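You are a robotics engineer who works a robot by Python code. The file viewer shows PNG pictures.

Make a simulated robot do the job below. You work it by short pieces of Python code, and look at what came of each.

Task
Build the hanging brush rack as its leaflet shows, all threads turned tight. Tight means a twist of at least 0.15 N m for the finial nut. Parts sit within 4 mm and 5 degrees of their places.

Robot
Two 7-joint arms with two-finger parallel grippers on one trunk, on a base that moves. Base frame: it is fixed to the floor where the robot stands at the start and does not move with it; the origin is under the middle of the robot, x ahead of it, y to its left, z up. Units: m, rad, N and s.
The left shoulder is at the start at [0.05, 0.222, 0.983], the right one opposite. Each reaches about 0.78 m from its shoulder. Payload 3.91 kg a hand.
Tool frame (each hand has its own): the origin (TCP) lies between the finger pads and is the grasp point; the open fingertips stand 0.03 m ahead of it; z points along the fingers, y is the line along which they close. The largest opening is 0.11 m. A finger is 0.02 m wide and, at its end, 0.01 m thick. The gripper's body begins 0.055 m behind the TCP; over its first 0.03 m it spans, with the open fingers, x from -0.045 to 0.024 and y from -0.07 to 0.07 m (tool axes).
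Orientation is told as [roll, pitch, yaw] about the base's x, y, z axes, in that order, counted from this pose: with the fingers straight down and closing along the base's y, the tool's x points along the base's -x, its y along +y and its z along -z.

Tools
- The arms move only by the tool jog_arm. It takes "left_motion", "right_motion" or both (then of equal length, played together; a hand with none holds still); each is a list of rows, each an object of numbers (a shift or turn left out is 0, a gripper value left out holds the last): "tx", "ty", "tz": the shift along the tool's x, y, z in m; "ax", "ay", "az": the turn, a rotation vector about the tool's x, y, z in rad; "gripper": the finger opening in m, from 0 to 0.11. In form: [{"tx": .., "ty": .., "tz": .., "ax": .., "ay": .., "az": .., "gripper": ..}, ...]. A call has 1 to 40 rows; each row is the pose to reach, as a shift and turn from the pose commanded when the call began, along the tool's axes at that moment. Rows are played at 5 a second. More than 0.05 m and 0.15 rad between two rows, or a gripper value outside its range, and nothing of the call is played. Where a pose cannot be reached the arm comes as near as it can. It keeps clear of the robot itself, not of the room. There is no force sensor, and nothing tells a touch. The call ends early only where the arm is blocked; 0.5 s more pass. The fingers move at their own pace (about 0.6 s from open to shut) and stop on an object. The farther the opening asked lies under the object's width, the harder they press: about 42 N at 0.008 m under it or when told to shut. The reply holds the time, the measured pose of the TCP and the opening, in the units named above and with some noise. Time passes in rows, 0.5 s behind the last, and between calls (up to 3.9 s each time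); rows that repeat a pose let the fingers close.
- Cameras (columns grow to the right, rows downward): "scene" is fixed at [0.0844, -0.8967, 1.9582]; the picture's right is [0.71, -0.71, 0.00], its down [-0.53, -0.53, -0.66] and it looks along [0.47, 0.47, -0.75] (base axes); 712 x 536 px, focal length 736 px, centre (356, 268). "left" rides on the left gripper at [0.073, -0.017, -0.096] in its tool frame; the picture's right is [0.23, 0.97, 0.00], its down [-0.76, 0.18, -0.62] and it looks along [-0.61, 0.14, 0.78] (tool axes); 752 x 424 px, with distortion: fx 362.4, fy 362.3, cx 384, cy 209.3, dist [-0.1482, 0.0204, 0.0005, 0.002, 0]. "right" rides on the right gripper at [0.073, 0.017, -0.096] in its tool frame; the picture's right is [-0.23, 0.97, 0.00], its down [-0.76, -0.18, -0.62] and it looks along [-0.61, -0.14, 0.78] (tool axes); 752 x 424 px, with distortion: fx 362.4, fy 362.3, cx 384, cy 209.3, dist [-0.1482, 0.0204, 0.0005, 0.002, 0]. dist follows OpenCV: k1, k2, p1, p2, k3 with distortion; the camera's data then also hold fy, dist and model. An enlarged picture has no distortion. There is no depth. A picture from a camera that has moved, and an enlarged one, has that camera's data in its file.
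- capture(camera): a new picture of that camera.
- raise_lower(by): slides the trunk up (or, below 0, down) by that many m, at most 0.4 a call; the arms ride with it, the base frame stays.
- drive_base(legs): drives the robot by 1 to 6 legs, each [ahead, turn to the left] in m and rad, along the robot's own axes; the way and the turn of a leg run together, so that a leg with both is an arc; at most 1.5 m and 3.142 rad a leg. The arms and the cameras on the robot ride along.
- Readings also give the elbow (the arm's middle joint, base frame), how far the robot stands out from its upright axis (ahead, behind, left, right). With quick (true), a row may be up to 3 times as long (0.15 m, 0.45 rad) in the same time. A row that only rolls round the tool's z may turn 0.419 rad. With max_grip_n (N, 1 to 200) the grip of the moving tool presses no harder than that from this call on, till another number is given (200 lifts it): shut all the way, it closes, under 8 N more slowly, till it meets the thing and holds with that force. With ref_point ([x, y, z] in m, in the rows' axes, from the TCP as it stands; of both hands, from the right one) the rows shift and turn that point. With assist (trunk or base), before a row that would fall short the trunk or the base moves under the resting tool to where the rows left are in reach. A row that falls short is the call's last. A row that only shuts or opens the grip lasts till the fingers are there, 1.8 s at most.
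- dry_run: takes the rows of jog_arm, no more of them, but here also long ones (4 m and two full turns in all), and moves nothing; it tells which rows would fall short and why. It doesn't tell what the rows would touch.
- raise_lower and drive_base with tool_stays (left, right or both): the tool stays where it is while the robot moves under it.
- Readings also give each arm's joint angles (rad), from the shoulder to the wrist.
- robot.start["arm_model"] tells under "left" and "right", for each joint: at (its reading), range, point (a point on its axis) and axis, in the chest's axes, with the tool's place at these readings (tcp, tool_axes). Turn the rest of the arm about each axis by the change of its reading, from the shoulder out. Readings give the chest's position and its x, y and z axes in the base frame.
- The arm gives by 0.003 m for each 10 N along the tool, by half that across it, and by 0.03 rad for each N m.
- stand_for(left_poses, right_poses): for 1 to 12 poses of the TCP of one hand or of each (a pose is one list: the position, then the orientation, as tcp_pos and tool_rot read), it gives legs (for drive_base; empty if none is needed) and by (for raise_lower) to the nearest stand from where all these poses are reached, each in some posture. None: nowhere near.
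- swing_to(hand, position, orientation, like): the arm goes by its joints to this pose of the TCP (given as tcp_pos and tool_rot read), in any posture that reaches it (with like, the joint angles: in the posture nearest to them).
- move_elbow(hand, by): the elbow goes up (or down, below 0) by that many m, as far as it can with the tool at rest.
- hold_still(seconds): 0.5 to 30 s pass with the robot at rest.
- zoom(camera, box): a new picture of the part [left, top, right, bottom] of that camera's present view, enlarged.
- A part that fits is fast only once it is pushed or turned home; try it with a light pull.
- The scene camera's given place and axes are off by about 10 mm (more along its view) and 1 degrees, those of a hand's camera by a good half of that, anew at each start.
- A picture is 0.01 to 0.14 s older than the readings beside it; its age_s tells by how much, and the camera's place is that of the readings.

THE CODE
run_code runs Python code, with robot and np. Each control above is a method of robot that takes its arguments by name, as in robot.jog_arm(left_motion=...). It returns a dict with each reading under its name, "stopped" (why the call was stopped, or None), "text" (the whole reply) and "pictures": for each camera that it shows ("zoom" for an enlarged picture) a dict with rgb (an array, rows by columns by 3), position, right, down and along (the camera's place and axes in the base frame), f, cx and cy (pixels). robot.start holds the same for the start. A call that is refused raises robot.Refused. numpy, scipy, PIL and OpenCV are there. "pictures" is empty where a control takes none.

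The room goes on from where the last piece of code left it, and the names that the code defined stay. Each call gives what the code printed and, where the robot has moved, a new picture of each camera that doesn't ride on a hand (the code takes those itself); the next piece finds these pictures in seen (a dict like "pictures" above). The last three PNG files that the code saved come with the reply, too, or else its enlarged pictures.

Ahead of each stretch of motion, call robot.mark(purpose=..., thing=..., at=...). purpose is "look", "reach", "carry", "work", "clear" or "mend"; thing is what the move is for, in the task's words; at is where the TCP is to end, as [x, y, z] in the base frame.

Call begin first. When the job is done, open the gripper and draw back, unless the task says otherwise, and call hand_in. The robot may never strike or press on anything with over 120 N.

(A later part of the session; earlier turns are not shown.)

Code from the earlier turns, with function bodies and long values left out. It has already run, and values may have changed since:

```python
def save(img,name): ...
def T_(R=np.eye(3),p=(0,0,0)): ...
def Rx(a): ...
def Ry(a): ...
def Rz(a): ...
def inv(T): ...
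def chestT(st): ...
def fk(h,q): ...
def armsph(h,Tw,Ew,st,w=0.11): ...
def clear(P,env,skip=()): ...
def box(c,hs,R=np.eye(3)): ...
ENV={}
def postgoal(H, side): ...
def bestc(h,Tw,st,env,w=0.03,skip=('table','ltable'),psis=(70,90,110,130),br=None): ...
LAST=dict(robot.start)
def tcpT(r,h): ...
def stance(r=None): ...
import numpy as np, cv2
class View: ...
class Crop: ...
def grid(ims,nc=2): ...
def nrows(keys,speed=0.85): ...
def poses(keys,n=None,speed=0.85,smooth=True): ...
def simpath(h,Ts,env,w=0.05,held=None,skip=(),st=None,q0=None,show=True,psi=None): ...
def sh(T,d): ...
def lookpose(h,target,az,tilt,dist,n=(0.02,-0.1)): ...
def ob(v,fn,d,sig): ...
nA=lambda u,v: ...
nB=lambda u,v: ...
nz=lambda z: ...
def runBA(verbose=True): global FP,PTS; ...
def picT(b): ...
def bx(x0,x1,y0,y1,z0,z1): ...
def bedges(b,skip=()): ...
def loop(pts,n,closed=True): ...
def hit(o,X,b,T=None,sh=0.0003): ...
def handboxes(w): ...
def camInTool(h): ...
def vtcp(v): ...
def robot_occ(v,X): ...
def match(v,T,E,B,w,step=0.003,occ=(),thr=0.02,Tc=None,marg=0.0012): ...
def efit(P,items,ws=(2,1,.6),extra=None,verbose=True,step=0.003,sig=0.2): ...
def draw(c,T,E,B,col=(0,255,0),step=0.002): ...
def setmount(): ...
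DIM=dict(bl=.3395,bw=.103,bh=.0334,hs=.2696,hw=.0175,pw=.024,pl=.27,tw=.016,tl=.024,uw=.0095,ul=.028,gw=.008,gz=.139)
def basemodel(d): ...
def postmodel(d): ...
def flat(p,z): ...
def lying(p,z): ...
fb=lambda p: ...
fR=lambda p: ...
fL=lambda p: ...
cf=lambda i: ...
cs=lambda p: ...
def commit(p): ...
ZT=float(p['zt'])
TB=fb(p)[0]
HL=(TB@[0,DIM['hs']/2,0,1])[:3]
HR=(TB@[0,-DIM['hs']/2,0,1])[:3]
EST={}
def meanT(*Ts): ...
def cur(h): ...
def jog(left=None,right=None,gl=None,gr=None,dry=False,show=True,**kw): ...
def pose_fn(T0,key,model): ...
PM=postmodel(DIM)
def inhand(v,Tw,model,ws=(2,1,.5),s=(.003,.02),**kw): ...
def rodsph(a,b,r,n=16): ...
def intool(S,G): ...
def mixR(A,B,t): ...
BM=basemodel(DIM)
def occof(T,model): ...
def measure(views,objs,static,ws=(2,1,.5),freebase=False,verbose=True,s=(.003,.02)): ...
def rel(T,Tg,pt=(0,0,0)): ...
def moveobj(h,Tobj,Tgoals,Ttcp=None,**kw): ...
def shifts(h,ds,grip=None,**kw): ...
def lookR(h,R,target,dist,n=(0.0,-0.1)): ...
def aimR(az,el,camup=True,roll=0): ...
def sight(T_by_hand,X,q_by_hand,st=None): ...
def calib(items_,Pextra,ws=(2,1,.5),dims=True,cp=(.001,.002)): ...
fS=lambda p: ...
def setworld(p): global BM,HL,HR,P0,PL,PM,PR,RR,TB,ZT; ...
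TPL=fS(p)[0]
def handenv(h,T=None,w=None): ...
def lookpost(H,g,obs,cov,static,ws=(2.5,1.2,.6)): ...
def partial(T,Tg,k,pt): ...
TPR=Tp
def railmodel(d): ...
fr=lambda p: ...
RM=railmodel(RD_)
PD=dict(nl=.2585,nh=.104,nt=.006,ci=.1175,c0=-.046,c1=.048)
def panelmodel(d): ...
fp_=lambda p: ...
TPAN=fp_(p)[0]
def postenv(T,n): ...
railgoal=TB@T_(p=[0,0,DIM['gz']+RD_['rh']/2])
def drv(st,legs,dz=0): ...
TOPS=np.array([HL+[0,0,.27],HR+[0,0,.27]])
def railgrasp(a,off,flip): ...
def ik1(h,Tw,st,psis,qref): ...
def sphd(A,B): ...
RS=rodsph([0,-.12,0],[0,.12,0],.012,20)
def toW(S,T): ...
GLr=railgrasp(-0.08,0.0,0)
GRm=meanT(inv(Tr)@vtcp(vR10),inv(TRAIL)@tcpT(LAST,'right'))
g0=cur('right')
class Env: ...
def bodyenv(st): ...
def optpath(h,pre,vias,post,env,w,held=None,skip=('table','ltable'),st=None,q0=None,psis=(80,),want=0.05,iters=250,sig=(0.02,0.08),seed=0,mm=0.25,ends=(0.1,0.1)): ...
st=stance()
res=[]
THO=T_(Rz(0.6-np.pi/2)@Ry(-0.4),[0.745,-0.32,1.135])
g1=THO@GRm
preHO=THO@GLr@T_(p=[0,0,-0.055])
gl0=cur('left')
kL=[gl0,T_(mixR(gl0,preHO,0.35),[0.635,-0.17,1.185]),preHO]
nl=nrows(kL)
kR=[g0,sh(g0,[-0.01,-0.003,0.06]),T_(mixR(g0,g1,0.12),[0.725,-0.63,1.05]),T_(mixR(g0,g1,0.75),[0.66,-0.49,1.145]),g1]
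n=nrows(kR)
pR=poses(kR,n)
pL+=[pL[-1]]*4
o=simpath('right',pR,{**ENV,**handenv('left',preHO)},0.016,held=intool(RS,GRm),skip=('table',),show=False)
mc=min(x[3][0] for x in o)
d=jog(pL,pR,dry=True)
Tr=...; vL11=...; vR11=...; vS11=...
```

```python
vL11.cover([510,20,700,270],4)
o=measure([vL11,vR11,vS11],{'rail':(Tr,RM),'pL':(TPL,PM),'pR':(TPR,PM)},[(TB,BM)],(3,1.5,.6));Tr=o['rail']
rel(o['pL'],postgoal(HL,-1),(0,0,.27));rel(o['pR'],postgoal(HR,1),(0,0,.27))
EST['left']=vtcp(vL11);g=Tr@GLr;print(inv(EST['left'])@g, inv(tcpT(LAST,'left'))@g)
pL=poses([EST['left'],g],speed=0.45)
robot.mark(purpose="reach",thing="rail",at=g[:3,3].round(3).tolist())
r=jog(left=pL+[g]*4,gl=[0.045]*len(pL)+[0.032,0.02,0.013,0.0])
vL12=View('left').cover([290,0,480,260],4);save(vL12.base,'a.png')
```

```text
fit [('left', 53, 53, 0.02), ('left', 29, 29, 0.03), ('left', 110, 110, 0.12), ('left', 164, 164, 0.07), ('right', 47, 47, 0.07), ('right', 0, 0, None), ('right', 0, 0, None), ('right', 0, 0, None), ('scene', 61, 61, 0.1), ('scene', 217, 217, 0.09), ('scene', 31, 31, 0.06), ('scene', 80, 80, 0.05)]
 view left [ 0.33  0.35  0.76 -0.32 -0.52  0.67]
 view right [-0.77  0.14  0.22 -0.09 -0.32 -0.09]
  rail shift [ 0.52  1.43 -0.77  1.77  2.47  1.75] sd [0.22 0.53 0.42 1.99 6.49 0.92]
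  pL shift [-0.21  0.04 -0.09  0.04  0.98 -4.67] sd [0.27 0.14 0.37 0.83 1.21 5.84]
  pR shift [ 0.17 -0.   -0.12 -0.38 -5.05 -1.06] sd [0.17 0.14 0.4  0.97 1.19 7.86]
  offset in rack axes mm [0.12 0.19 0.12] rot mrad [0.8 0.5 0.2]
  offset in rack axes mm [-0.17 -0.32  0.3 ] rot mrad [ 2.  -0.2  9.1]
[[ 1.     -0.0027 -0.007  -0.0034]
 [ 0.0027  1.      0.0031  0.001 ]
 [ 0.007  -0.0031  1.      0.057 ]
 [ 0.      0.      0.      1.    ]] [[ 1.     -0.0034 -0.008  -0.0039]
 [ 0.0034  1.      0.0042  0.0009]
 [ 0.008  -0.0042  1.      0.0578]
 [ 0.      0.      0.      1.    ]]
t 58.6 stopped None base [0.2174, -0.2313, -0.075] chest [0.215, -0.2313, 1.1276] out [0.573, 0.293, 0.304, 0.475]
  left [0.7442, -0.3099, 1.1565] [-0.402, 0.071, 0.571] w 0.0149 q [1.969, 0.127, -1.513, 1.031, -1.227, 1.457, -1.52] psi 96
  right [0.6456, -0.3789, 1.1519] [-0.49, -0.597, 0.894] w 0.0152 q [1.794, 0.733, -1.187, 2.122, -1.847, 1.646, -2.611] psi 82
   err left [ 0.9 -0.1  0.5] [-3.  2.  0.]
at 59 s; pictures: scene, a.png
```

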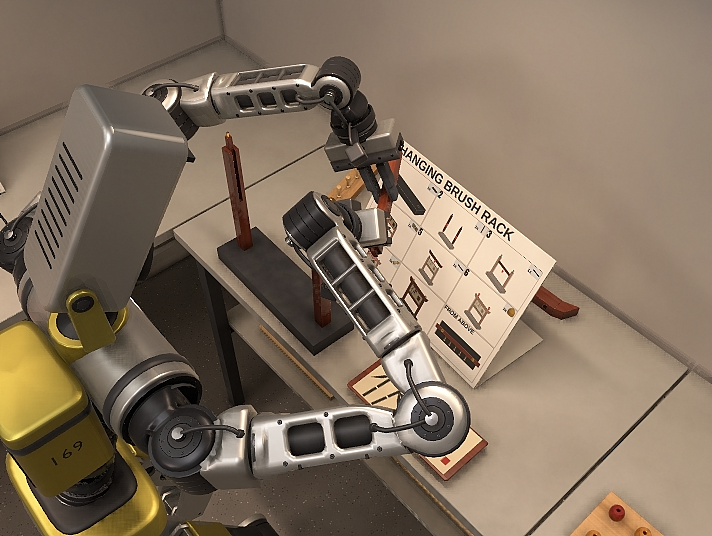

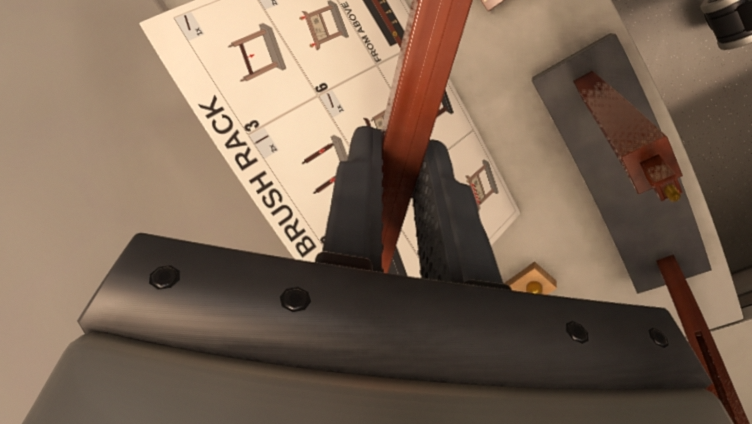

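```python
TPL=meanT(o['pL'],postgoal(HL,-1));TPR=meanT(o['pR'],postgoal(HR,1))
GLm=inv(Tr)@tcpT(LAST,'left');gl0=cur('left');g0=cur('right')
hov=sh(railgoal,[0,0,.175]);g1=hov@GLm;print(hov[:3,3],g1[:3,3])
obsR=lookR('right',aimR(1.62,0.2),TOPS[1]+[0,0.05,0],0.30,(0.0,-0.1));c=obsR@camInTool('right');v_=(TOPS-c[:3,3])@c[:3,:3];print(obsR[:3,3],c[:3,3],(v_[:,:2]/v_[:,2:]*362+[384,209]).round())
kR=[g0,g0@T_(p=[0,0,-0.045]),T_(mixR(g0,obsR,0.5),[0.645,-0.42,1.18]),obsR]
kL=[gl0,T_(mixR(gl0,g1,0.55),[0.70,-0.19,1.185]),T_(g1[:3,:3],g1[:3,3]+[0,0,.02]),g1]
n=max(nrows(kR),nrows(kL)+2);pR=poses(kR,n);pL=[gl0]*2+poses(kL,n-2)
oR=simpath('right',pR,ENV,0.08);oL=simpath('left',pL+[railgoal@GLm],ENV,0.016,held=intool(RS,GLm));print([x[3][:2] for x in oL]);print(jog(pL,pR,dry=True))
C=chestT(stance());print([round(sphd(armsph('right',a,(C@np.r_[fk('right',x[0])[2],1])[:3],stance(),.06),np.vstack([armsph('left',b,(C@np.r_[fk('left',y[0])[2],1])[:3],stance(),.016),toW(RS,b@inv(GLm))])),3) for a,b,x,y in zip(pR,pL,oR,oL)])
print(sight({'right':obsR,'left':g1},TOPS,{'right':oR[-1][0],'left':oL[-2][0]}))
```

```text
[ 0.6816 -0.1008  1.1185] [ 0.6826 -0.0983  1.1433]
[ 0.7037 -0.3128  1.1765] [ 0.7165 -0.3989  1.2692] [[405.  41.]
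 [384. 221.]]
  right 0 [ 0.639 -0.38   1.158] [ 1.8   0.74 -1.18  2.13 -1.83  1.65 -2.61] psi82 m0.35 (0.1033, 'pRt', 33) 
  right 4 [ 0.618 -0.395  1.184] [ 1.86  0.76 -1.1   2.07 -1.64  1.75 -2.54] psi79 m0.26 (0.1303, 'pRt', 33) 
  right 8 [ 0.627 -0.409  1.183] [ 1.83  0.73 -1.08  1.82 -1.42  1.83 -2.33] psi73 m0.18 (0.1361, 'pRt', 33) 
  right 12 [ 0.637 -0.417  1.181] [ 1.76  0.69 -1.04  1.58 -1.22  1.89 -2.1 ] psi67 m0.12 (0.1416, 'pRt', 33) 
  right 13 [ 0.64  -0.419  1.181] [ 1.74  0.69 -1.03  1.52 -1.18  1.9  -2.03] psi66 m0.11 (0.1431, 'pRt', 33) 
  right 16 [ 0.651 -0.417  1.179] [ 1.72  0.67 -1.06  1.36 -1.01  1.86 -1.84] psi66 m0.14 (0.1439, 'pRt', 33) 
  right 20 [ 0.671 -0.388  1.178] [ 1.63  0.64 -1.07  1.26 -0.81  1.71 -1.53] psi66 m0.30 (0.1281, 'pRt', 33) 
  right 24 [ 0.691 -0.344  1.177] [ 1.51  0.64 -1.05  1.31 -0.68  1.41 -1.21] psi66 m0.60 (0.1043, 'pRt', 39) 
  right 28 [ 0.703 -0.316  1.177] [ 1.44  0.63 -1.04  1.39 -0.65  1.18 -1.02] psi66 m0.83 (0.0813, 'pRt', 39) 
  right 29 [ 0.704 -0.313  1.177] [ 1.43  0.63 -1.04  1.4  -0.65  1.16 -1.  ] psi66 m0.85 (0.0797, 'pRt', 39) 
  left 0 [ 0.744 -0.31   1.156] [ 1.97  0.13 -1.52  1.03 -1.22  1.45 -1.52] psi96 m0.53 (0.088, 'pRt', 30) (0.099, 'pRt', 8)
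  left 4 [ 0.739 -0.299  1.162] [ 1.98  0.16 -1.51  1.07 -1.22  1.48 -1.47] psi96 m0.53 (0.0812, 'pRt', 33) (0.0895, 'pRt', 8)
  left 8 [ 0.724 -0.264  1.174] [ 2.02  0.25 -1.51  1.17 -1.2   1.55 -1.3 ] psi96 m0.46 (0.0595, 'pRt', 33) (0.0648, 'pRt', 8)
  left 12 [ 0.71  -0.224  1.183] [ 2.06  0.34 -1.52  1.26 -1.17  1.63 -1.13] psi96 m0.38 (0.0538, 'pRt', 33) (0.0497, 'pRt', 7)
  left 16 [ 0.698 -0.183  1.185] [ 2.09  0.43 -1.55  1.33 -1.14  1.7  -0.98] psi96 m0.31 (0.0681, 'pRt', 33) (0.0471, 'pRt', 6)
  left 20 [ 0.691 -0.145  1.182] [ 2.12  0.51 -1.58  1.37 -1.11  1.76 -0.86] psi96 m0.24 (0.0932, 'pRt', 39) (0.0442, 'pRt', 3)
  left 24 [ 0.684 -0.108  1.173] [ 2.13  0.59 -1.63  1.41 -1.09  1.81 -0.74] psi96 m0.20 (0.1206, 'pRt', 39) (0.0338, 'pRt', 0)
  left 25 [ 0.683 -0.101  1.168] [ 2.13  0.61 -1.64  1.43 -1.09  1.81 -0.72] psi96 m0.19 (0.1259, 'pRt', 39) (0.0289, 'pRt', 0)
  left 28 [ 0.683 -0.098  1.147] [ 2.1   0.64 -1.65  1.49 -1.11  1.78 -0.69] psi96 m0.23 (0.1224, 'pLt', 33) (0.0083, 'pRt', 0)
  left 30 [ 0.683 -0.098  0.968] [ 1.82  0.74 -1.81  1.74 -1.35  1.41 -0.63] psi101 m0.60 (0.0305, 'pR', 18) (-0.0096, 'pR', 0)
[(0.099, 'pRt'), (0.099, 'pRt'), (0.0971, 'pRt'), (0.0938, 'pRt'), (0.0895, 'pRt'), (0.0841, 'pRt'), (0.0779, 'pRt'), (0.0712, 'pRt'), (0.0648, 'pRt'), (0.0593, 'pRt'), (0.055, 'pRt'), (0.052, 'pRt'), (0.0497, 'pRt'), (0.0483, 'pRt'), (0.0478, 'pRt'), (0.0474, 'pRt'), (0.0471, 'pRt'), (0.0468, 'pRt'), (0.0464, 'pRt'), (0.0455, 'pRt'), (0.0442, 'pRt'), (0.0427, 'pRt'), (0.0406, 'pRt'), (0.0377, 'pRt'), (0.0338, 'pRt'), (0.0289, 'pRt'), (0.0205, 'pRt'), (0.0133, 'pRt'), (0.0083, 'pRt'), (0.0054, 'pRt'), (-0.0096, 'pR')]
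every row is in reach
[np.float64(0.016), np.float64(0.021), np.float64(0.031), np.float64(0.025), np.float64(0.02), np.float64(0.015), np.float64(0.01), np.float64(0.007), np.float64(0.006), np.float64(0.009), np.float64(0.015), np.float64(0.022), np.float64(0.031), np.float64(0.039), np.float64(0.049), np.float64(0.057), np.float64(0.064), np.float64(0.069), np.float64(0.073), np.float64(0.076), np.float64(0.078), np.float64(0.08), np.float64(0.081), np.float64(0.083), np.float64(0.083), np.float64(0.08), np.float64(0.076), np.float64(0.072), np.float64(0.071), np.float64(0.07)]
[0.178, 0.054, 0.021, 0.158]
at 59 s; pictures: scene
```

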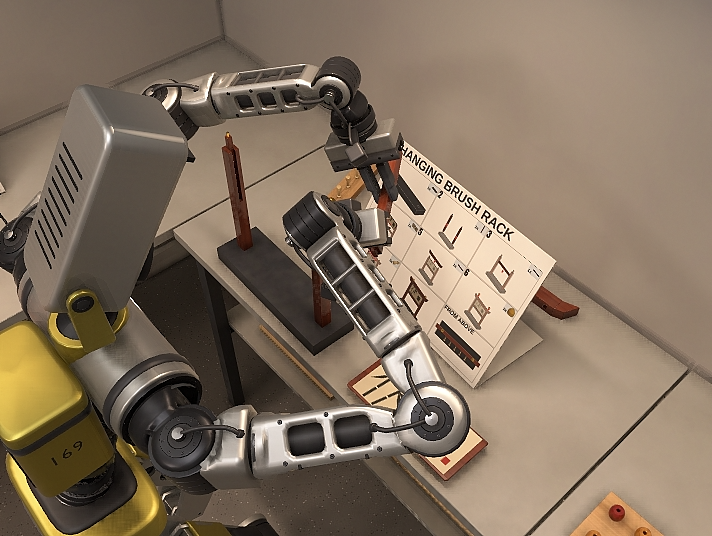

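```python
obsR=lookR('right',aimR(1.62,0.2),TOPS[1]+[0,0.05,0],0.31,(0.0,-0.1))
kR=[g0,g0@T_(p=[0,0,-0.055]),T_(mixR(g0,obsR,0.5),[0.64,-0.44,1.16]),obsR]
n=nrows(kR);pR=poses(kR,n);nl=nrows(kL)+2;pL=[gl0]*3+poses(kL,nl);pL+=[pL[-1]]*(n-len(pL))
oR=simpath('right',pR,ENV,0.08,show=False);oL=simpath('left',pL,ENV,0.016,held=intool(RS,GLm),show=False)
gr=[0.045]*14+[0.11]*(n-14)
dd=[round(float(sphd(armsph('right',a,(C@np.r_[fk('right',x[0])[2],1])[:3],stance(),w),np.vstack([armsph('left',b,(C@np.r_[fk('left',y[0])[2],1])[:3],stance(),.016),toW(RS,b@inv(GLm))]))),3) for a,b,x,y,w in zip(pR,pL,oR,oL,gr)];print(dd,min(x[1] for x in oR));d=jog(pL,pR,dry=True);print(d)
if min(dd[2:])>0.02 and d.startswith('every'):
    robot.mark(purpose="carry",thing="rail",at=(railgoal@GLm)[:3,3].round(3).tolist())
    r=jog(right=[g0],gr=0.045)
    r=jog(pL,pR,gr=gr)
    def lookrack(obs,zr=(0.2,0.36)):
        pts=[H+[0,dy,z] for H in(HL,HR) for z in zr for dy in(-.02,.02)]
        return View(obs).around(pts,4,15),View('scene').around(pts,6,12)
    vR13,vS13=lookrack('right');vL13=View('left').cover([290,0,480,260],4);Tr=vtcp(vL13)@inv(GLm)
    save(np.vstack([vL13.base['rgb'],vR13.base['rgb']]),'a.png')
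    save(grid([draw(draw(v.at(X+[0,0,.035],0.15,(800,700)),Tr,*RM),T,*PM,col=(0,255,255)) for v in(vR13,vS13) for X,T in zip(TOPS,(TPL,TPR))]),'b.png')
```

```text
[0.009, 0.015, 0.028, 0.029, 0.019, 0.018, 0.031, 0.05, 0.07, 0.091, 0.113, 0.135, 0.158, 0.168, 0.145, 0.146, 0.145, 0.143, 0.14, 0.137, 0.133, 0.129, 0.125, 0.122, 0.119, 0.108, 0.098, 0.091, 0.087, 0.084] 0.1377975586329807
every row is in reach
at 59 s; pictures: scene
```

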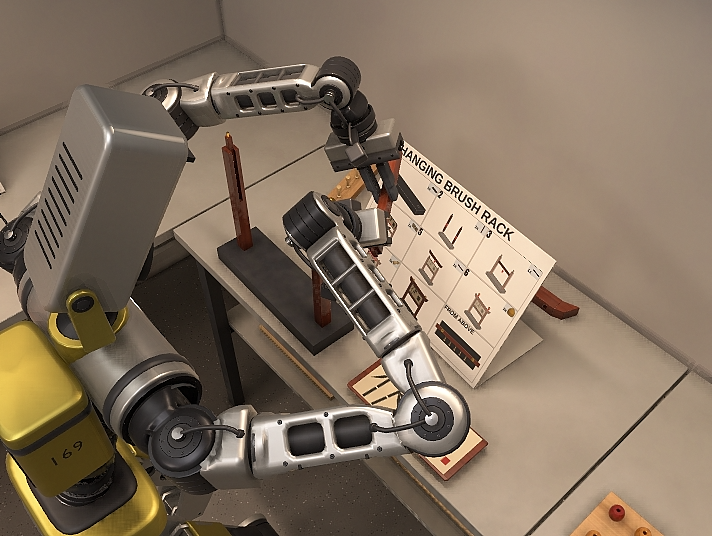

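```python
robot.mark(purpose="carry",thing="rail",at=(railgoal@GLm)[:3,3].round(3).tolist())
r=jog([gl0]+pL,[g0]+pR,gr=[0.045]+gr)
def lookrack(obs,zr=(0.2,0.36)):
    pts=[H+[0,dy,z] for H in(HL,HR) for z in zr for dy in(-.02,.02)]
    return View(obs).around(pts,4,15),View('scene').around(pts,6,12)
vR13,vS13=lookrack('right');vL13=View('left').cover([290,0,480,260],4);Tr=vtcp(vL13)@inv(GLm)
save(np.vstack([vL13.base['rgb'],vR13.base['rgb']]),'a.png')
save(grid([draw(draw(v.at(X+[0,0,.035],0.15,(800,700)),Tr,*RM),T,*PM,col=(0,255,255)) for v in(vR13,vS13) for X,T in zip(TOPS,(TPL,TPR))]),'b.png')
```

```text
t 65.5 stopped None base [0.2174, -0.2313, -0.075] chest [0.2161, -0.2321, 1.1235] out [0.572, 0.293, 0.451, 0.464]
  left [0.681, -0.097, 1.1428] [-0.002, 0.08, 1.476] w 0.0149 q [2.142, 0.641, -1.712, 1.496, -1.075, 1.745, -0.707] psi 99
  right [0.7057, -0.3183, 1.186] [0.003, 1.367, -1.523] w 0.1101 q [1.557, 0.672, -1.204, 1.381, -0.506, 1.124, -1.066] psi 73
   err left [-1.6  1.3 -0.5] [ 3. -1. -3.]
   err right [0.4 1.6 2.6] [-4. -1. -4.]
at 66 s; pictures: scene, a.png, b.png
```

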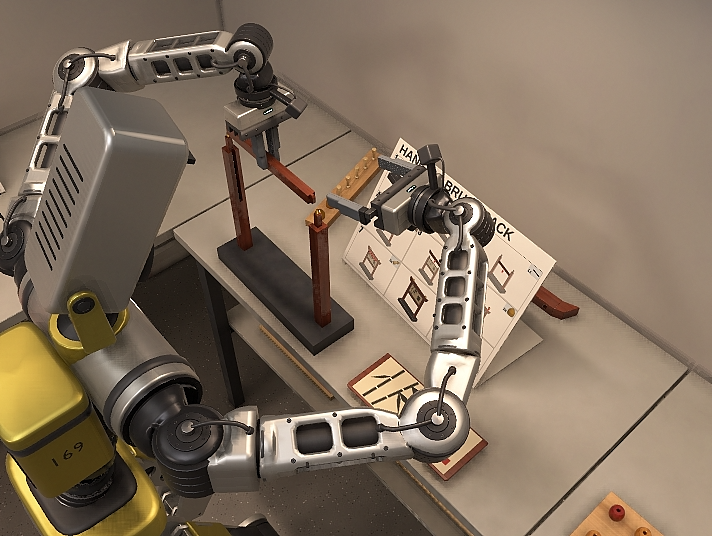

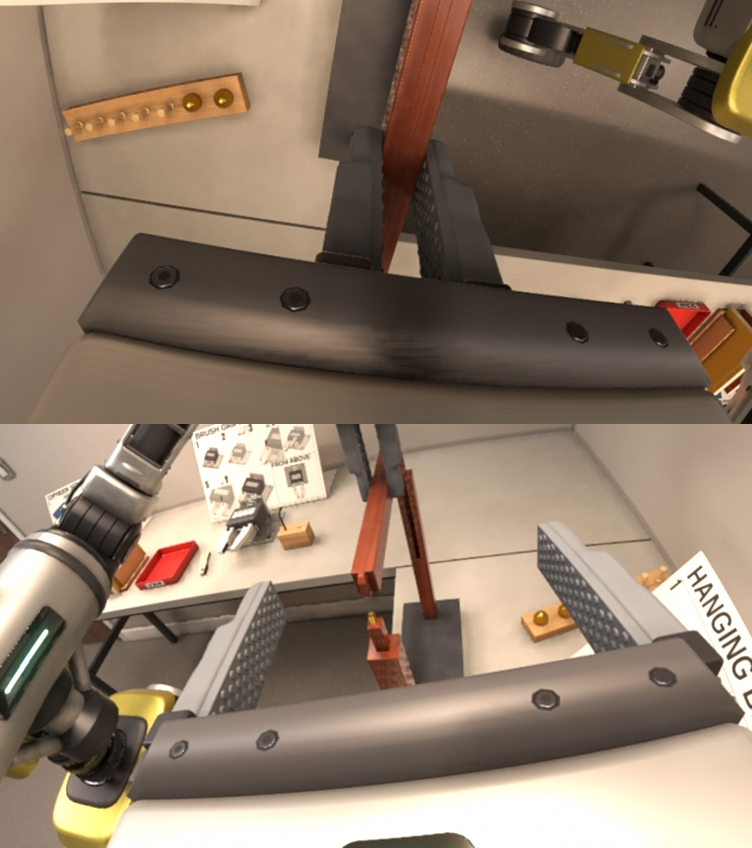

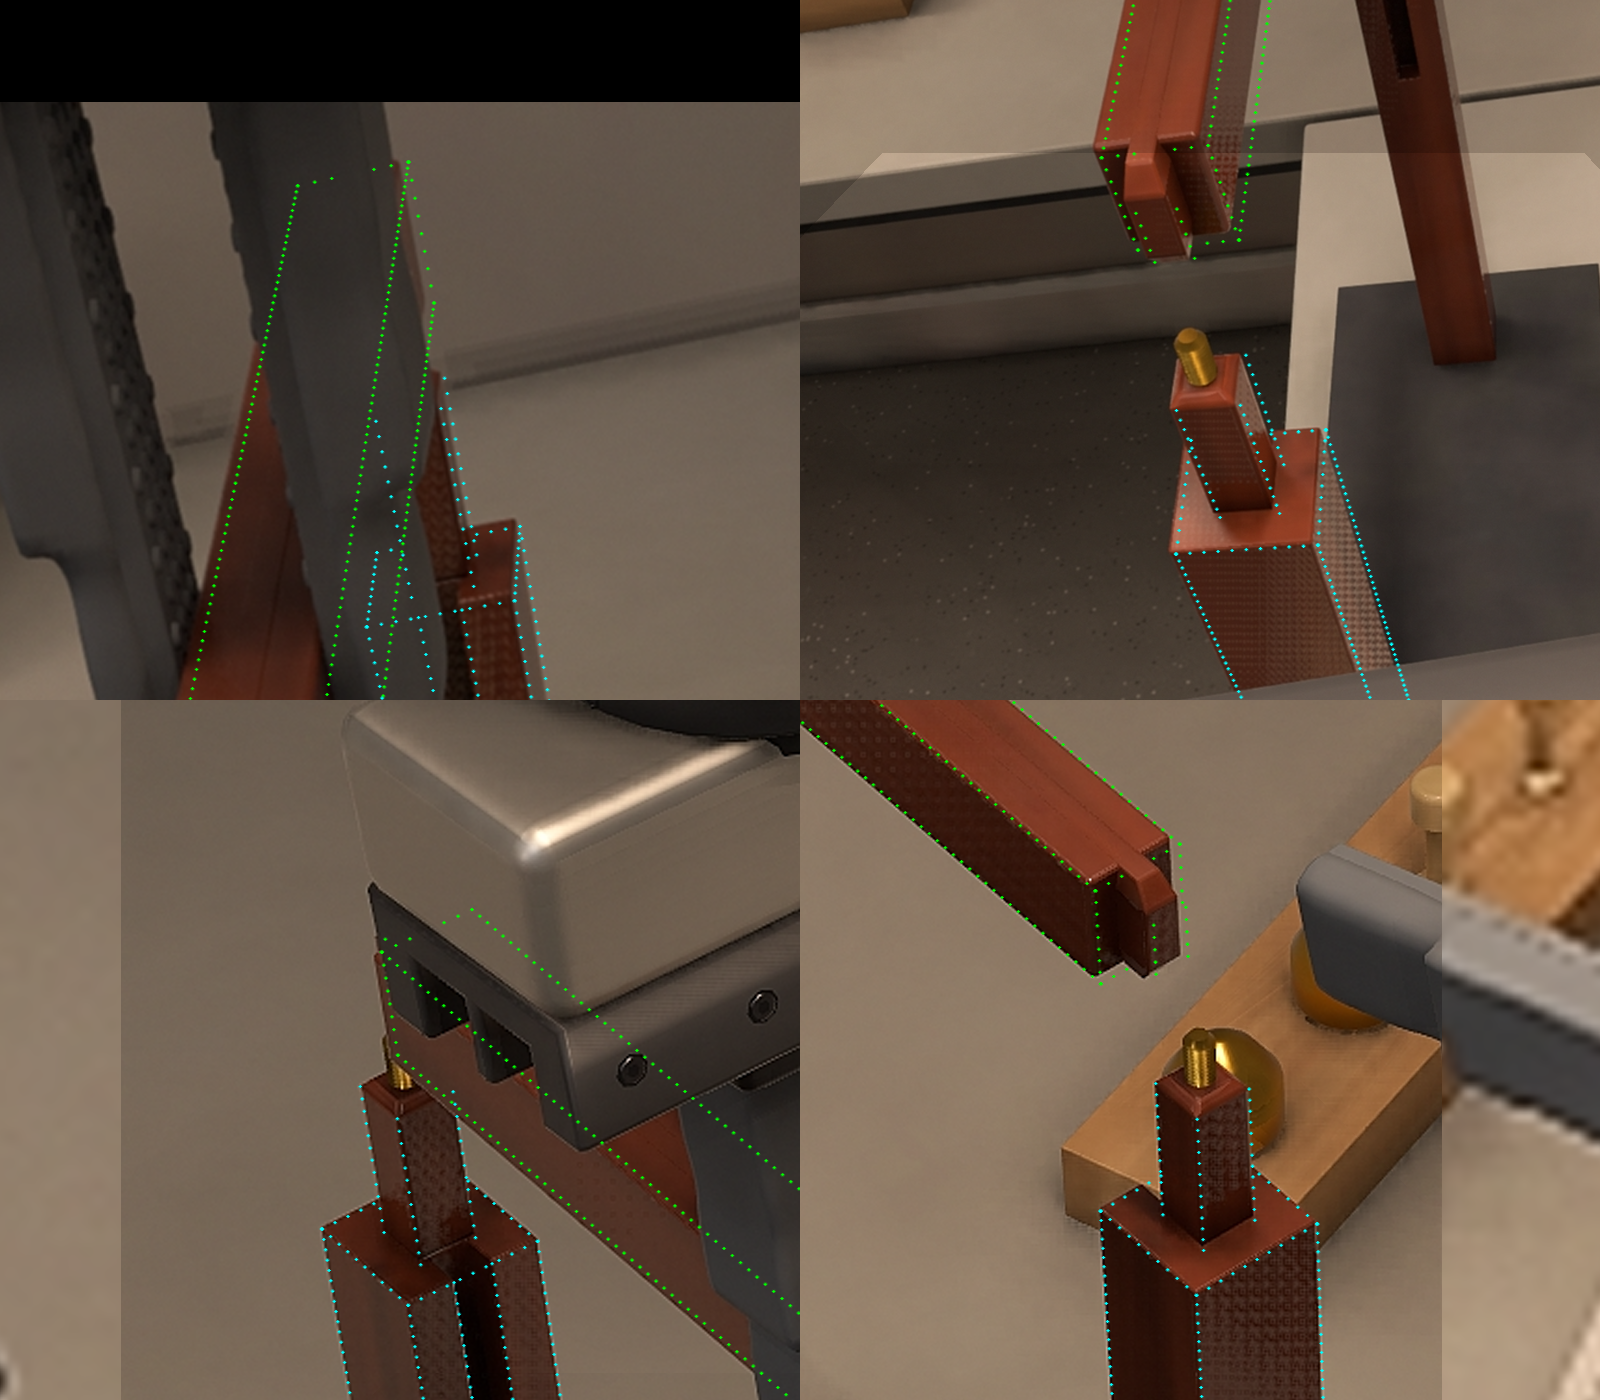

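```python
vL13.cover([55,65,260,150],6).cover([310,0,400,170],4);vR13.cover([390,160,470,260],4).cover([510,130,680,230],6)
RACK=[(TB,BM),(TPL,PM),(TPR,PM)]
def relends(T,Tg,l):
    for s in(1,-1):rel(T,Tg,(0,s*l,0))
Tr=measure([vR13,vS13,vL13],{'rail':(Tr,RM)},RACK,(3,1.5,.6))['rail'];relends(Tr,railgoal,.125)
up=DIM['pl']-DIM['gz'];print(up)
g=partial(Tr,sh(railgoal,[0,0,up+.003]),0.7,(0,0,0));mid=sh(g,[0,0,.030])
r=moveobj('left',Tr,poses([Tr,mid],3)+poses([mid,g],4))
vR14,vS14=lookrack('right',(0.18,0.32))
Tr=measure([vR14,vS14],{'rail':(g,RM)},RACK,(2.5,1.2,.6))['rail'];relends(Tr,railgoal,.125)
save(grid([draw(draw(v.at(X+[0,0,.015],0.12,(800,600)),Tr,*RM),T,*PM,col=(0,255,255)) for v in(vR14,vS14) for X,T in zip(TOPS,(TPL,TPR))]),'b.png')
```

```text
fit [('right', 75, 75, 0.09), ('right', 40, 40, 0.04), ('right', 169, 170, 0.08), ('right', 61, 61, 0.04), ('scene', 78, 80, 0.13), ('scene', 56, 56, 0.05), ('scene', 215, 216, 0.11), ('scene', 85, 86, 0.13), ('left', 19, 19, 0.11), ('left', 20, 20, 0.02), ('left', 2, 2, 0.11), ('left', 0, 0, None)]
 view right [ 0.94 -0.11  0.27 -1.64 -0.2  -0.79]
 view left [ 0.92  0.27  0.32 -0.66  1.56  0.35]
  rail shift [-0.58  1.02 -0.16 -6.6   7.68  1.53] sd [0.1  0.21 0.19 2.06 7.06 0.98]
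  offset in rack axes mm [ -0.65   0.45 175.24] rot mrad [-1.6  7.2 -2. ]
  offset in rack axes mm [ -1.15   0.45 175.65] rot mrad [-1.6  7.2 -2. ]
0.1296117313226257
t 67.2 stopped None base [0.2174, -0.2313, -0.075] chest [0.2161, -0.232, 1.1235] out [0.572, 0.293, 0.459, 0.464]
  left [0.6825, -0.0993, 1.1013] [-0.002, 0.08, 1.476] w 0.0149 q [2.073, 0.67, -1.733, 1.576, -1.129, 1.662, -0.682] psi 100
  right [0.7056, -0.3184, 1.1861] [0.01, 1.367, -1.517] w 0.1101 q [1.557, 0.674, -1.204, 1.381, -0.506, 1.126, -1.066] psi 73
   err left [ 0.8 -1.8  1.3] [-1.  5. -1.]
fit [('right', 63, 63, 0.07), ('right', 40, 40, 0.04), ('right', 113, 113, 0.07), ('right', 62, 62, 0.09), ('scene', 67, 68, 0.12), ('scene', 63, 63, 0.04), ('scene', 173, 173, 0.1), ('scene', 92, 93, 0.15)]
 view right [ 0.78 -0.56  0.56 -1.91 -0.08 -0.73]
  rail shift [ 1.37 -1.02  1.63 -2.92  6.86 -1.25] sd [0.11 0.25 0.22 2.54 7.44 1.23]
  offset in rack axes mm [  1.6   -1.02 133.81] rot mrad [-3.4  9.  -1.8]
  offset in rack axes mm [  1.14  -1.02 134.66] rot mrad [-3.4  9.  -1.8]
at 67 s; pictures: scene, b.png
```

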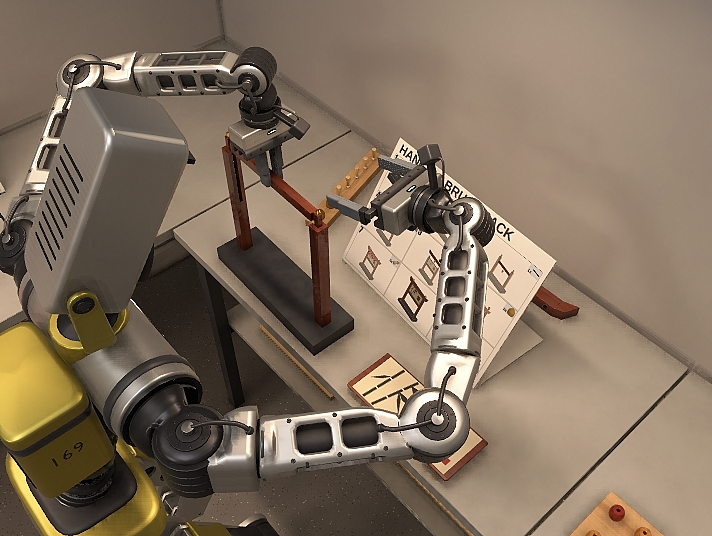

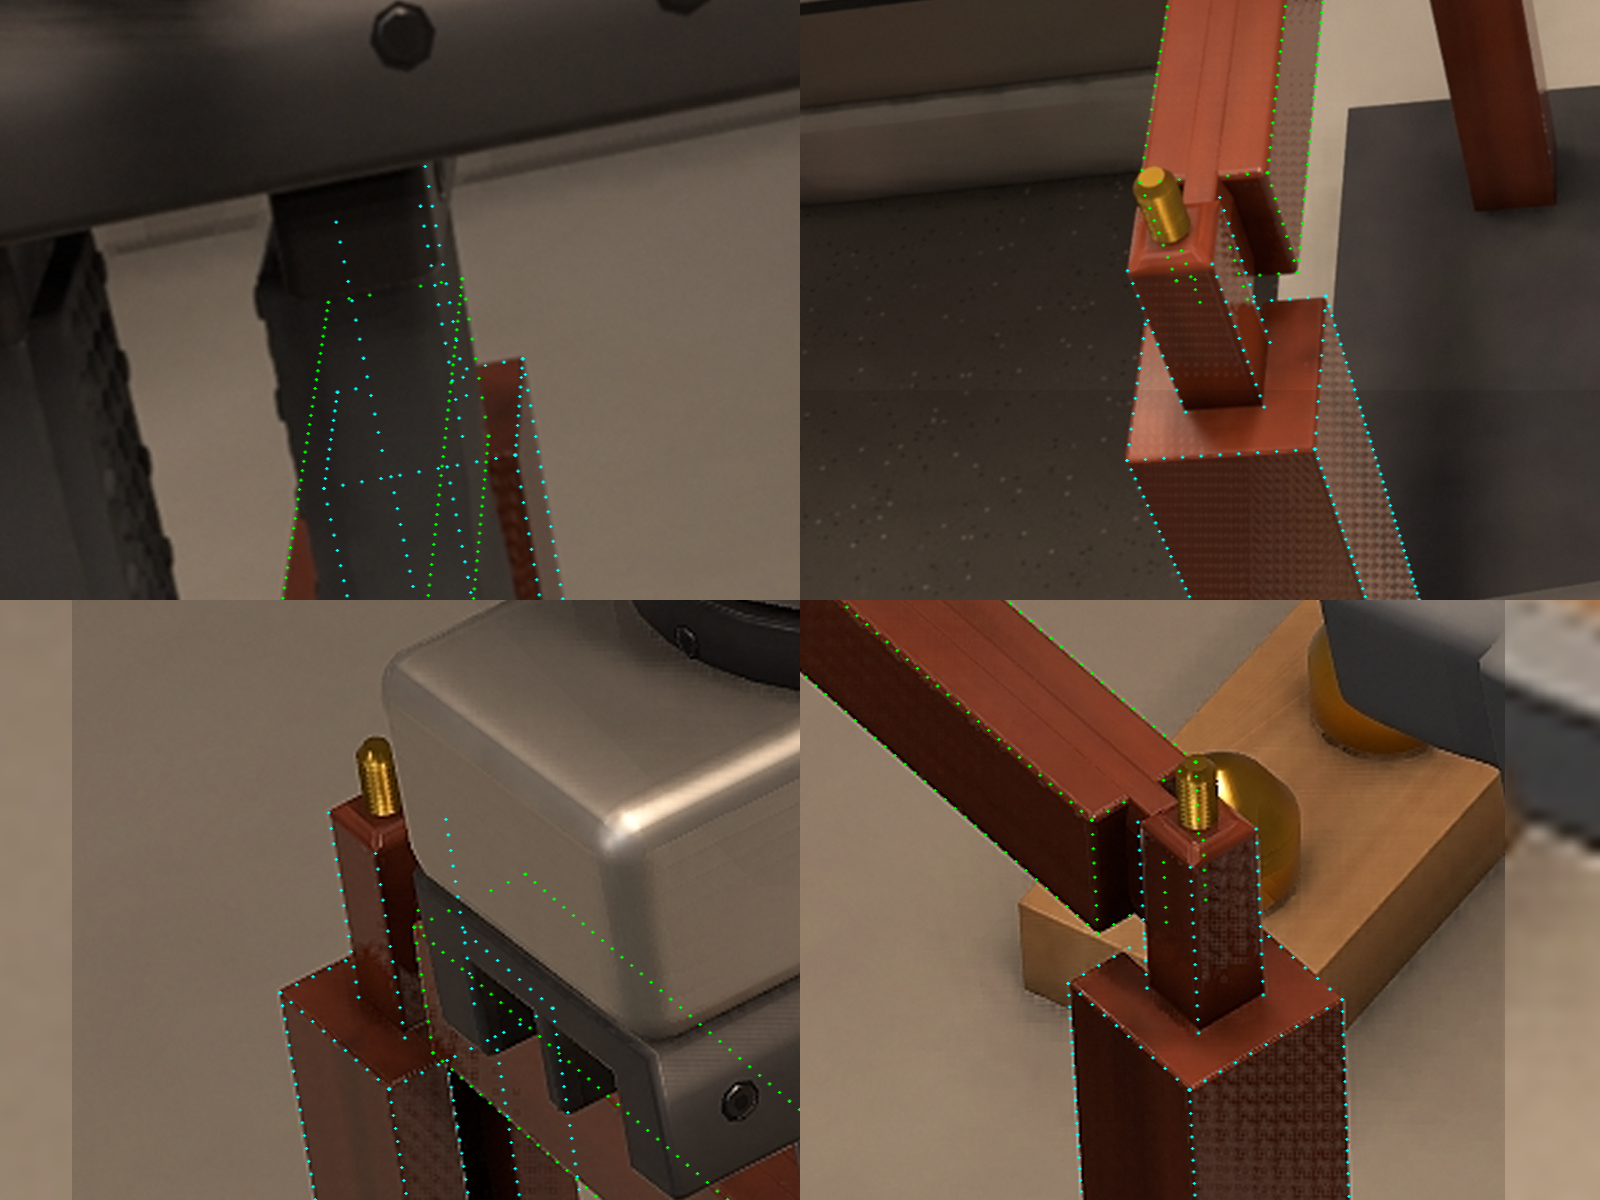

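```python
r=shifts('left',[(-1.3,.9,-1),(-1.3,.9,-4),(-1.3,.9,-8),(-1.3,.9,-13),(-1.3,.9,-17)])
vR14,vS14=lookrack('right',(0.18,0.32))
Tr=measure([vR14,vS14],{'rail':(sh(railgoal,[0,0,.1175]),RM)},RACK,(2.5,1.2,.6))['rail'];relends(Tr,railgoal,.125)
save(grid([draw(draw(vS14.at(X+[0,0,.0],0.12,(800,600)),Tr,*RM),T,*PM,col=(0,255,255)) for X,T in zip(TOPS,(TPL,TPR))]),'b.png')
```

```text
t 68.5 stopped None base [0.2174, -0.2313, -0.075] chest [0.2161, -0.2321, 1.1235] out [0.572, 0.293, 0.463, 0.464]
  left [0.6824, -0.0979, 1.0853] [-0.002, 0.08, 1.476] w 0.0149 q [2.047, 0.689, -1.744, 1.613, -1.152, 1.63, -0.674] psi 100
  right [0.7055, -0.3184, 1.1861] [0.01, 1.367, -1.517] w 0.1101 q [1.557, 0.674, -1.204, 1.381, -0.506, 1.126, -1.066] psi 73
   err left [1.1 0.4 1. ] [0. 0. 0.]
fit [('right', 51, 51, 0.06), ('right', 40, 40, 0.05), ('right', 95, 96, 0.08), ('right', 62, 62, 0.07), ('scene', 55, 56, 0.1), ('scene', 63, 63, 0.04), ('scene', 153, 153, 0.09), ('scene', 92, 92, 0.12)]
 view right [ 0.7  -0.06  0.38 -1.26  0.03 -0.73]
  rail shift [ 0.42  0.43  0.02 -3.64  9.71 -2.21] sd [0.1  0.33 0.21 2.54 7.65 1.23]
  offset in rack axes mm [  0.69   0.43 117.07] rot mrad [-3.6  9.7 -2.2]
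  offset in rack axes mm [  0.14   0.43 117.98] rot mrad [-3.6  9.7 -2.2]
at 69 s; pictures: scene, b.png
```

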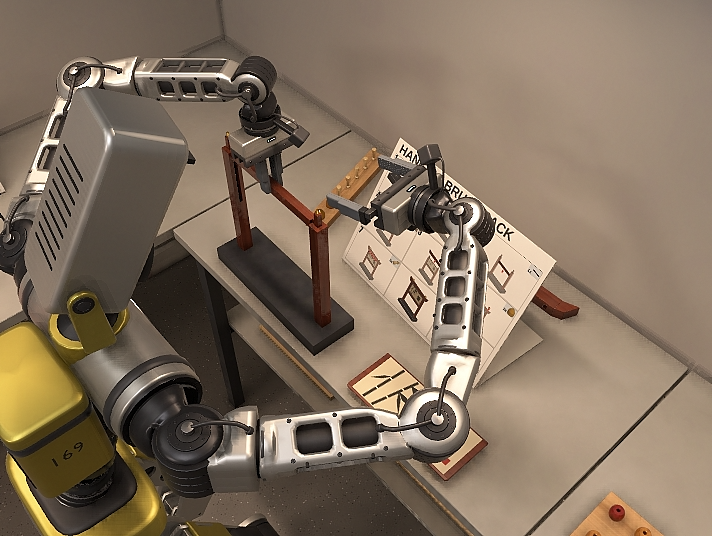

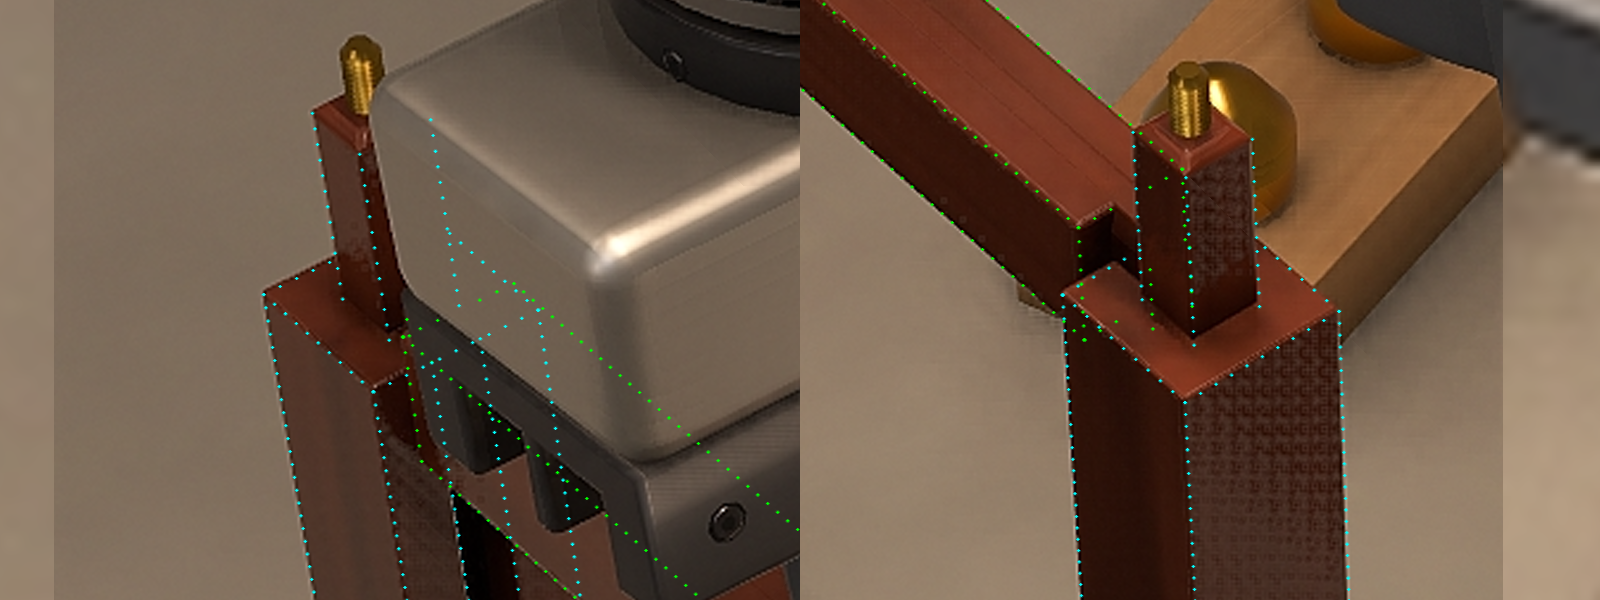

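```python
g=cur('left');o=simpath('left',[sh(g,[0,0,-d]) for d in(.03,.06,.09,.118)],ENV,0.035)
r=shifts('left',[(-.4,0,-d) for d in(6,20,38,56,74,90,103,112,117,120,122.5)])
vR15,vS15=lookrack('right',(0.1,0.28))
Tr=measure([vR15,vS15],{'rail':(railgoal,RM)},RACK,(3,1.2,.6))['rail'];relends(Tr,railgoal,.125)
save(grid([draw(draw(vS15.at(X+[0,0,-.11],0.12,(800,600)),Tr,*RM),T,*PM,col=(0,255,255)) for X,T in zip(TOPS,(TPL,TPR))]),'b.png')
```

```text
left 0 [ 0.682 -0.098  1.055] [ 2.    0.71 -1.76  1.66 -1.2   1.58 -0.66] psi100 m0.43 (0.0645, 'pRt', 18) 
  left 1 [ 0.682 -0.098  1.025] [ 1.94  0.73 -1.77  1.7  -1.25  1.52 -0.65] psi100 m0.48 (0.0453, 'pRt', 18) 
  left 2 [ 0.682 -0.098  0.995] [ 1.88  0.74 -1.78  1.73 -1.3   1.47 -0.64] psi100 m0.54 (0.0357, 'pRt', 18) 
  left 3 [ 0.682 -0.098  0.967] [ 1.82  0.75 -1.79  1.74 -1.36  1.43 -0.63] psi100 m0.58 (0.03, 'pR', 18) 
t 71.0 stopped None base [0.2174, -0.2313, -0.075] chest [0.2148, -0.2315, 1.1264] out [0.571, 0.293, 0.476, 0.465]
  left [0.6822, -0.0964, 0.9692] [-0.014, 0.08, 1.478] w 0.0149 q [1.855, 0.735, -1.847, 1.747, -1.34, 1.384, -0.625] psi 102
  right [0.7041, -0.3175, 1.1872] [0.018, 1.367, -1.509] w 0.1101 q [1.553, 0.674, -1.204, 1.382, -0.506, 1.124, -1.07] psi 73
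   err left [0.2 1.5 6.4] [ -1. -12.   3.]
fit [('right', 22, 22, 0.11), ('right', 26, 26, 0.07), ('right', 21, 22, 0.1), ('right', 61, 61, 0.09), ('scene', 39, 39, 0.11), ('scene', 84, 84, 0.05), ('scene', 71, 71, 0.05), ('scene', 90, 120, 0.31)]
 view right [-0.13 -0.42  0.71 -1.51 -2.27  0.06]
  rail shift [-0.26  0.01  1.35 -4.67 -6.19 -1.  ] sd [0.22 3.   0.47 9.19 9.55 4.55]
  offset in rack axes mm [-0.13  0.01  0.76] rot mrad [-4.7 -6.2 -1. ]
  offset in rack axes mm [-0.38  0.01  1.93] rot mrad [-4.7 -6.2 -1. ]
at 71 s; pictures: scene, b.png
```

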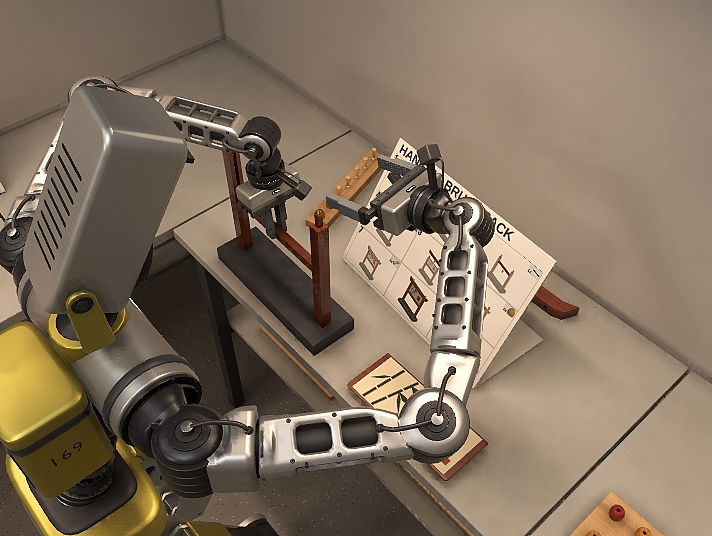

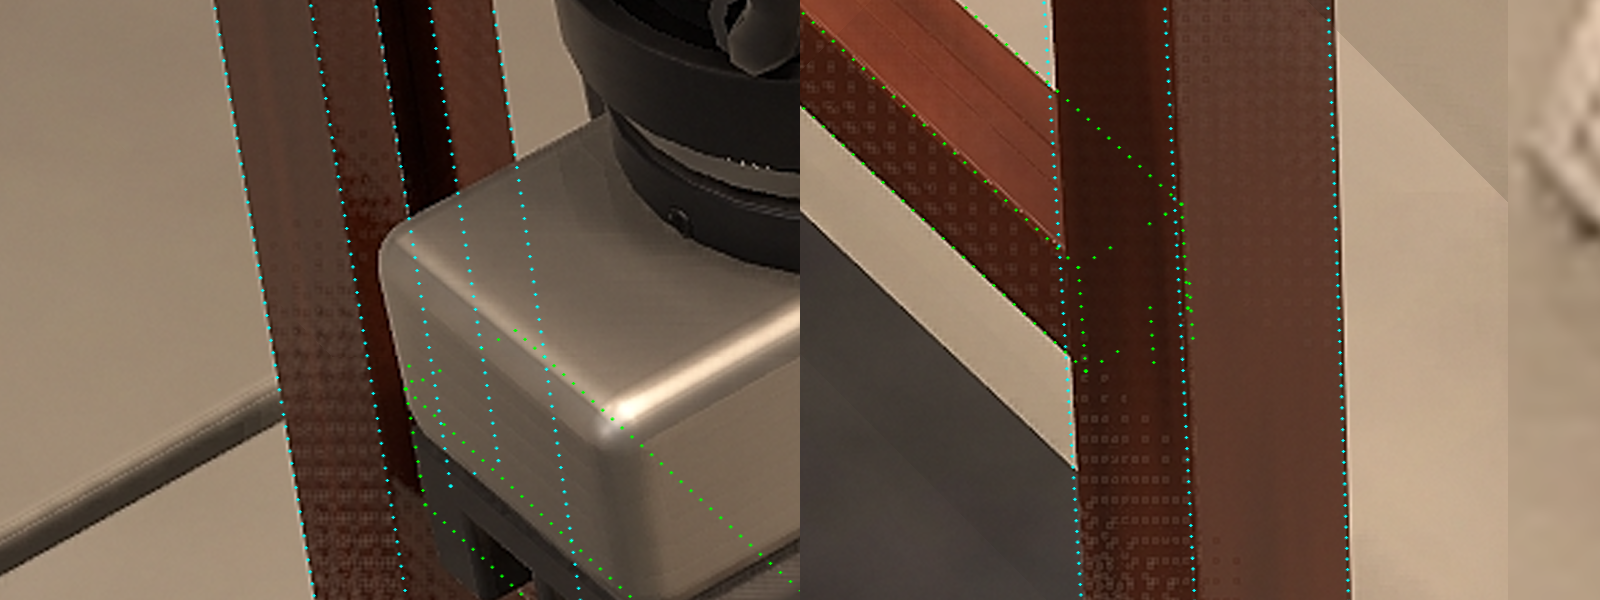

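```python
def panelgrasp(a,d=0.009,y=0):
    z=np.array([np.cos(a),np.sin(a),0]);x=np.array([-np.sin(a),np.cos(a),0]);return T_(np.stack([x,np.cross(z,x),z],1),np.array([0,y,0])-z*(0.03-d))
GP=panelgrasp(0.5);pangoal=TB@T_(p=[0,0,DIM['gz']+.020+PD['nh']/2]);st=stance()
ENV['rail']=(railgoal,np.array([.008,.122,.01]))
gP=TPAN@GP;preP=sh(gP,[0,0,0.022]);print(gP[:3,3],clear(armsph('right',gP,np.array(LAST['right_elbow']),st,.11)[14:],{'t':box([.7,-.5,ZT-.1],[.3,.3,.1])}))
print('pick',bestc('right',gP,st,ENV,0.11,skip=('table','panel'),psis=(60,75,90)))
for dz in(.16,.015):print('place',bestc('right',sh(pangoal,[0,0,dz])@GP,st,ENV,0.108,psis=(60,75,90)))
gl0=cur('left');g0=cur('right')
for az,el,d in((-1.0,0.25,0.27),(-0.85,0.3,0.27),(-1.15,0.25,0.27)):
    obsL=lookR('left',aimR(az,el),TOPS[0]+[0,0,0.01],d,(-0.15,0.0));c=obsL@camInTool('left');v_=(TOPS-c[:3,3])@c[:3,:3]
    print(az,el,obsL[:3,3],c[:3,3],(v_[:,:2]/v_[:,2:]*362+[384,209]).round(),bestc('left',obsL,st,ENV,0.11,psis=(50,70,90)))
obsL=lookR('left',aimR(-1.1,0.25),TOPS[0]+[0,0,0.01],0.28,(-0.15,0.0))
kL=[gl0,sh(gl0,[0,0,0.13]),T_(mixR(gl0,obsL,0.4),[0.62,-0.01,1.21]),obsL]
kR=[g0,T_(mixR(g0,preP,0.5),[0.67,-0.45,1.05]),sh(preP,[0,0,0.05]),preP]
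n=max(nrows(kR),nrows(kL));pR=poses(kR,n);pL=poses(kL,n)
oL=simpath('left',pL,ENV,0.06);oR=simpath('right',pR,ENV,0.11);print(jog(pL,pR,dry=True))
```

```text
[ 0.6483 -0.5072  0.7957] (0.0076, 't', 19)
pick 60:m0.55,0.056leaf33 75:m0.74,0.056leaf33 90:m0.92,0.056leaf33
place 
place 60:m0.19,0.002rail38 75:m0.09,0.002rail38
-1.0 0.25 [0.6302 0.0903 1.1979] [0.6059 0.1686 1.2906] [[328. 217.]
 [494.  96.]] 50:m0.64,0.076block1 70:m0.00,0.102pLt39 70:m0.64,0.102pLt39 90:m0.64,0.102pLt39
-0.85 0.3 [0.6266 0.0753 1.2018] [0.594  0.1457 1.2984] [[328. 216.]
 [526. 109.]] 50:m0.49,0.078block1 70:m0.49,0.102pLt39
-1.15 0.25 [0.6394 0.0992 1.1979] [0.6271 0.1803 1.2906] [[328. 217.]
 [465.  79.]] 50:m0.64,0.085block1 70:m0.31,0.103pLt39 70:m0.66,0.103pLt39 90:m0.76,0.103pLt39
  left 0 [ 0.682 -0.096  0.98 ] [ 1.88  0.74 -1.85  1.74 -1.32  1.4  -0.63] psi102 m0.61 (0.018, 'rail', 33) 
  left 2 [ 0.682 -0.096  1.028] [ 1.98  0.73 -1.83  1.71 -1.23  1.48 -0.65] psi102 m0.52 (0.0479, 'pRt', 18) 
  left 4 [ 0.682 -0.096  1.106] [ 2.08  0.69 -1.73  1.59 -1.13  1.66 -0.68] psi99 m0.35 (0.0984, 'pLt', 24) 
  left 6 [ 0.652 -0.064  1.171] [ 2.18  0.87 -1.63  1.65 -1.01  1.69 -0.64] psi90 m0.32 (0.1014, 'pLt', 39) 
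  left 8 [ 0.624 -0.025  1.206] [ 2.21  1.09 -1.53  1.73 -0.92  1.65 -0.6 ] psi78 m0.35 (0.1002, 'pLt', 39) 
  left 10 [0.62  0.013 1.21 ] [ 2.17  1.29 -1.5   1.76 -0.85  1.54 -0.64] psi71 m0.46 (0.0927, 'pLt', 39) 
  left 12 [0.622 0.048 1.209] [ 2.17  1.47 -1.54  1.77 -0.76  1.41 -0.72] psi68 m0.60 (0.092, 'pLt', 39) 
  left 14 [0.627 0.08  1.208] [ 2.64  1.6  -2.07  1.76 -0.65  1.29 -0.8 ] psi66 m0.33 (0.098, 'pLt', 39) 
  left 15 [0.63  0.091 1.207] [ 2.68  1.65 -2.12  1.75 -0.63  1.25 -0.81] psi65 m0.29 (0.1018, 'pLt', 39) 
  left 16 [0.632 0.098 1.206] [ 2.61  1.68 -2.07  1.75 -0.6   1.22 -0.83] psi65 m0.36 (0.1049, 'pLt', 39) 
  left 17 [0.633 0.102 1.206] [ 2.59  1.69 -2.06  1.74 -0.58  1.2  -0.85] psi65 m0.38 (0.1066, 'pLt', 39) 
  right 0 [ 0.703 -0.324  1.183] [ 1.55  0.69 -1.2   1.39 -0.52  1.14 -1.07] psi73 m0.87 (0.0938, 'pRt', 39) 
  right 2 [ 0.696 -0.352  1.162] [ 1.55  0.76 -1.23  1.42 -0.55  1.19 -1.07] psi75 m0.82 (0.1034, 'pRt', 39) 
  right 4 [ 0.686 -0.394  1.125] [ 1.55  0.87 -1.29  1.47 -0.6   1.25 -1.1 ] psi78 m0.75 (0.1343, 'pRt', 39) 
  right 6 [ 0.676 -0.432  1.08 ] [ 1.54  0.97 -1.35  1.52 -0.69  1.3  -1.14] psi81 m0.71 (0.1648, 'pR', 39) 
  right 7 [ 0.671 -0.447  1.055] [ 1.52  1.   -1.37  1.54 -0.75  1.3  -1.15] psi82 m0.70 (0.1748, 'leaf', 33) 
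  right 8 [ 0.666 -0.461  1.029] [ 1.5   1.03 -1.4   1.57 -0.82  1.3  -1.16] psi84 m0.71 (0.1631, 'leaf', 33) 
  right 10 [ 0.657 -0.484  0.975] [ 1.47  1.07 -1.45  1.62 -0.99  1.28 -1.14] psi87 m0.73 (0.139, 'leaf', 33) 
  right 12 [ 0.651 -0.501  0.918] [ 1.4   1.08 -1.5   1.66 -1.16  1.23 -1.11] psi90 m0.78 (0.1109, 'panel', 33) 
  right 14 [ 0.648 -0.507  0.861] [ 1.31  1.06 -1.54  1.63 -1.25  1.13 -1.14] psi93 m0.87 (0.0535, 'panel', 39) 
  right 16 [ 0.648 -0.507  0.825] [ 1.24  1.03 -1.56  1.59 -1.27  1.07 -1.19] psi94 m0.93 (0.0184, 'panel', 39) 
  right 17 [ 0.648 -0.507  0.818] [ 1.22  1.03 -1.55  1.57 -1.28  1.06 -1.2 ] psi94 m0.94 (0.0109, 'panel', 39) 
every row is in reach
at 71 s; pictures: scene
```

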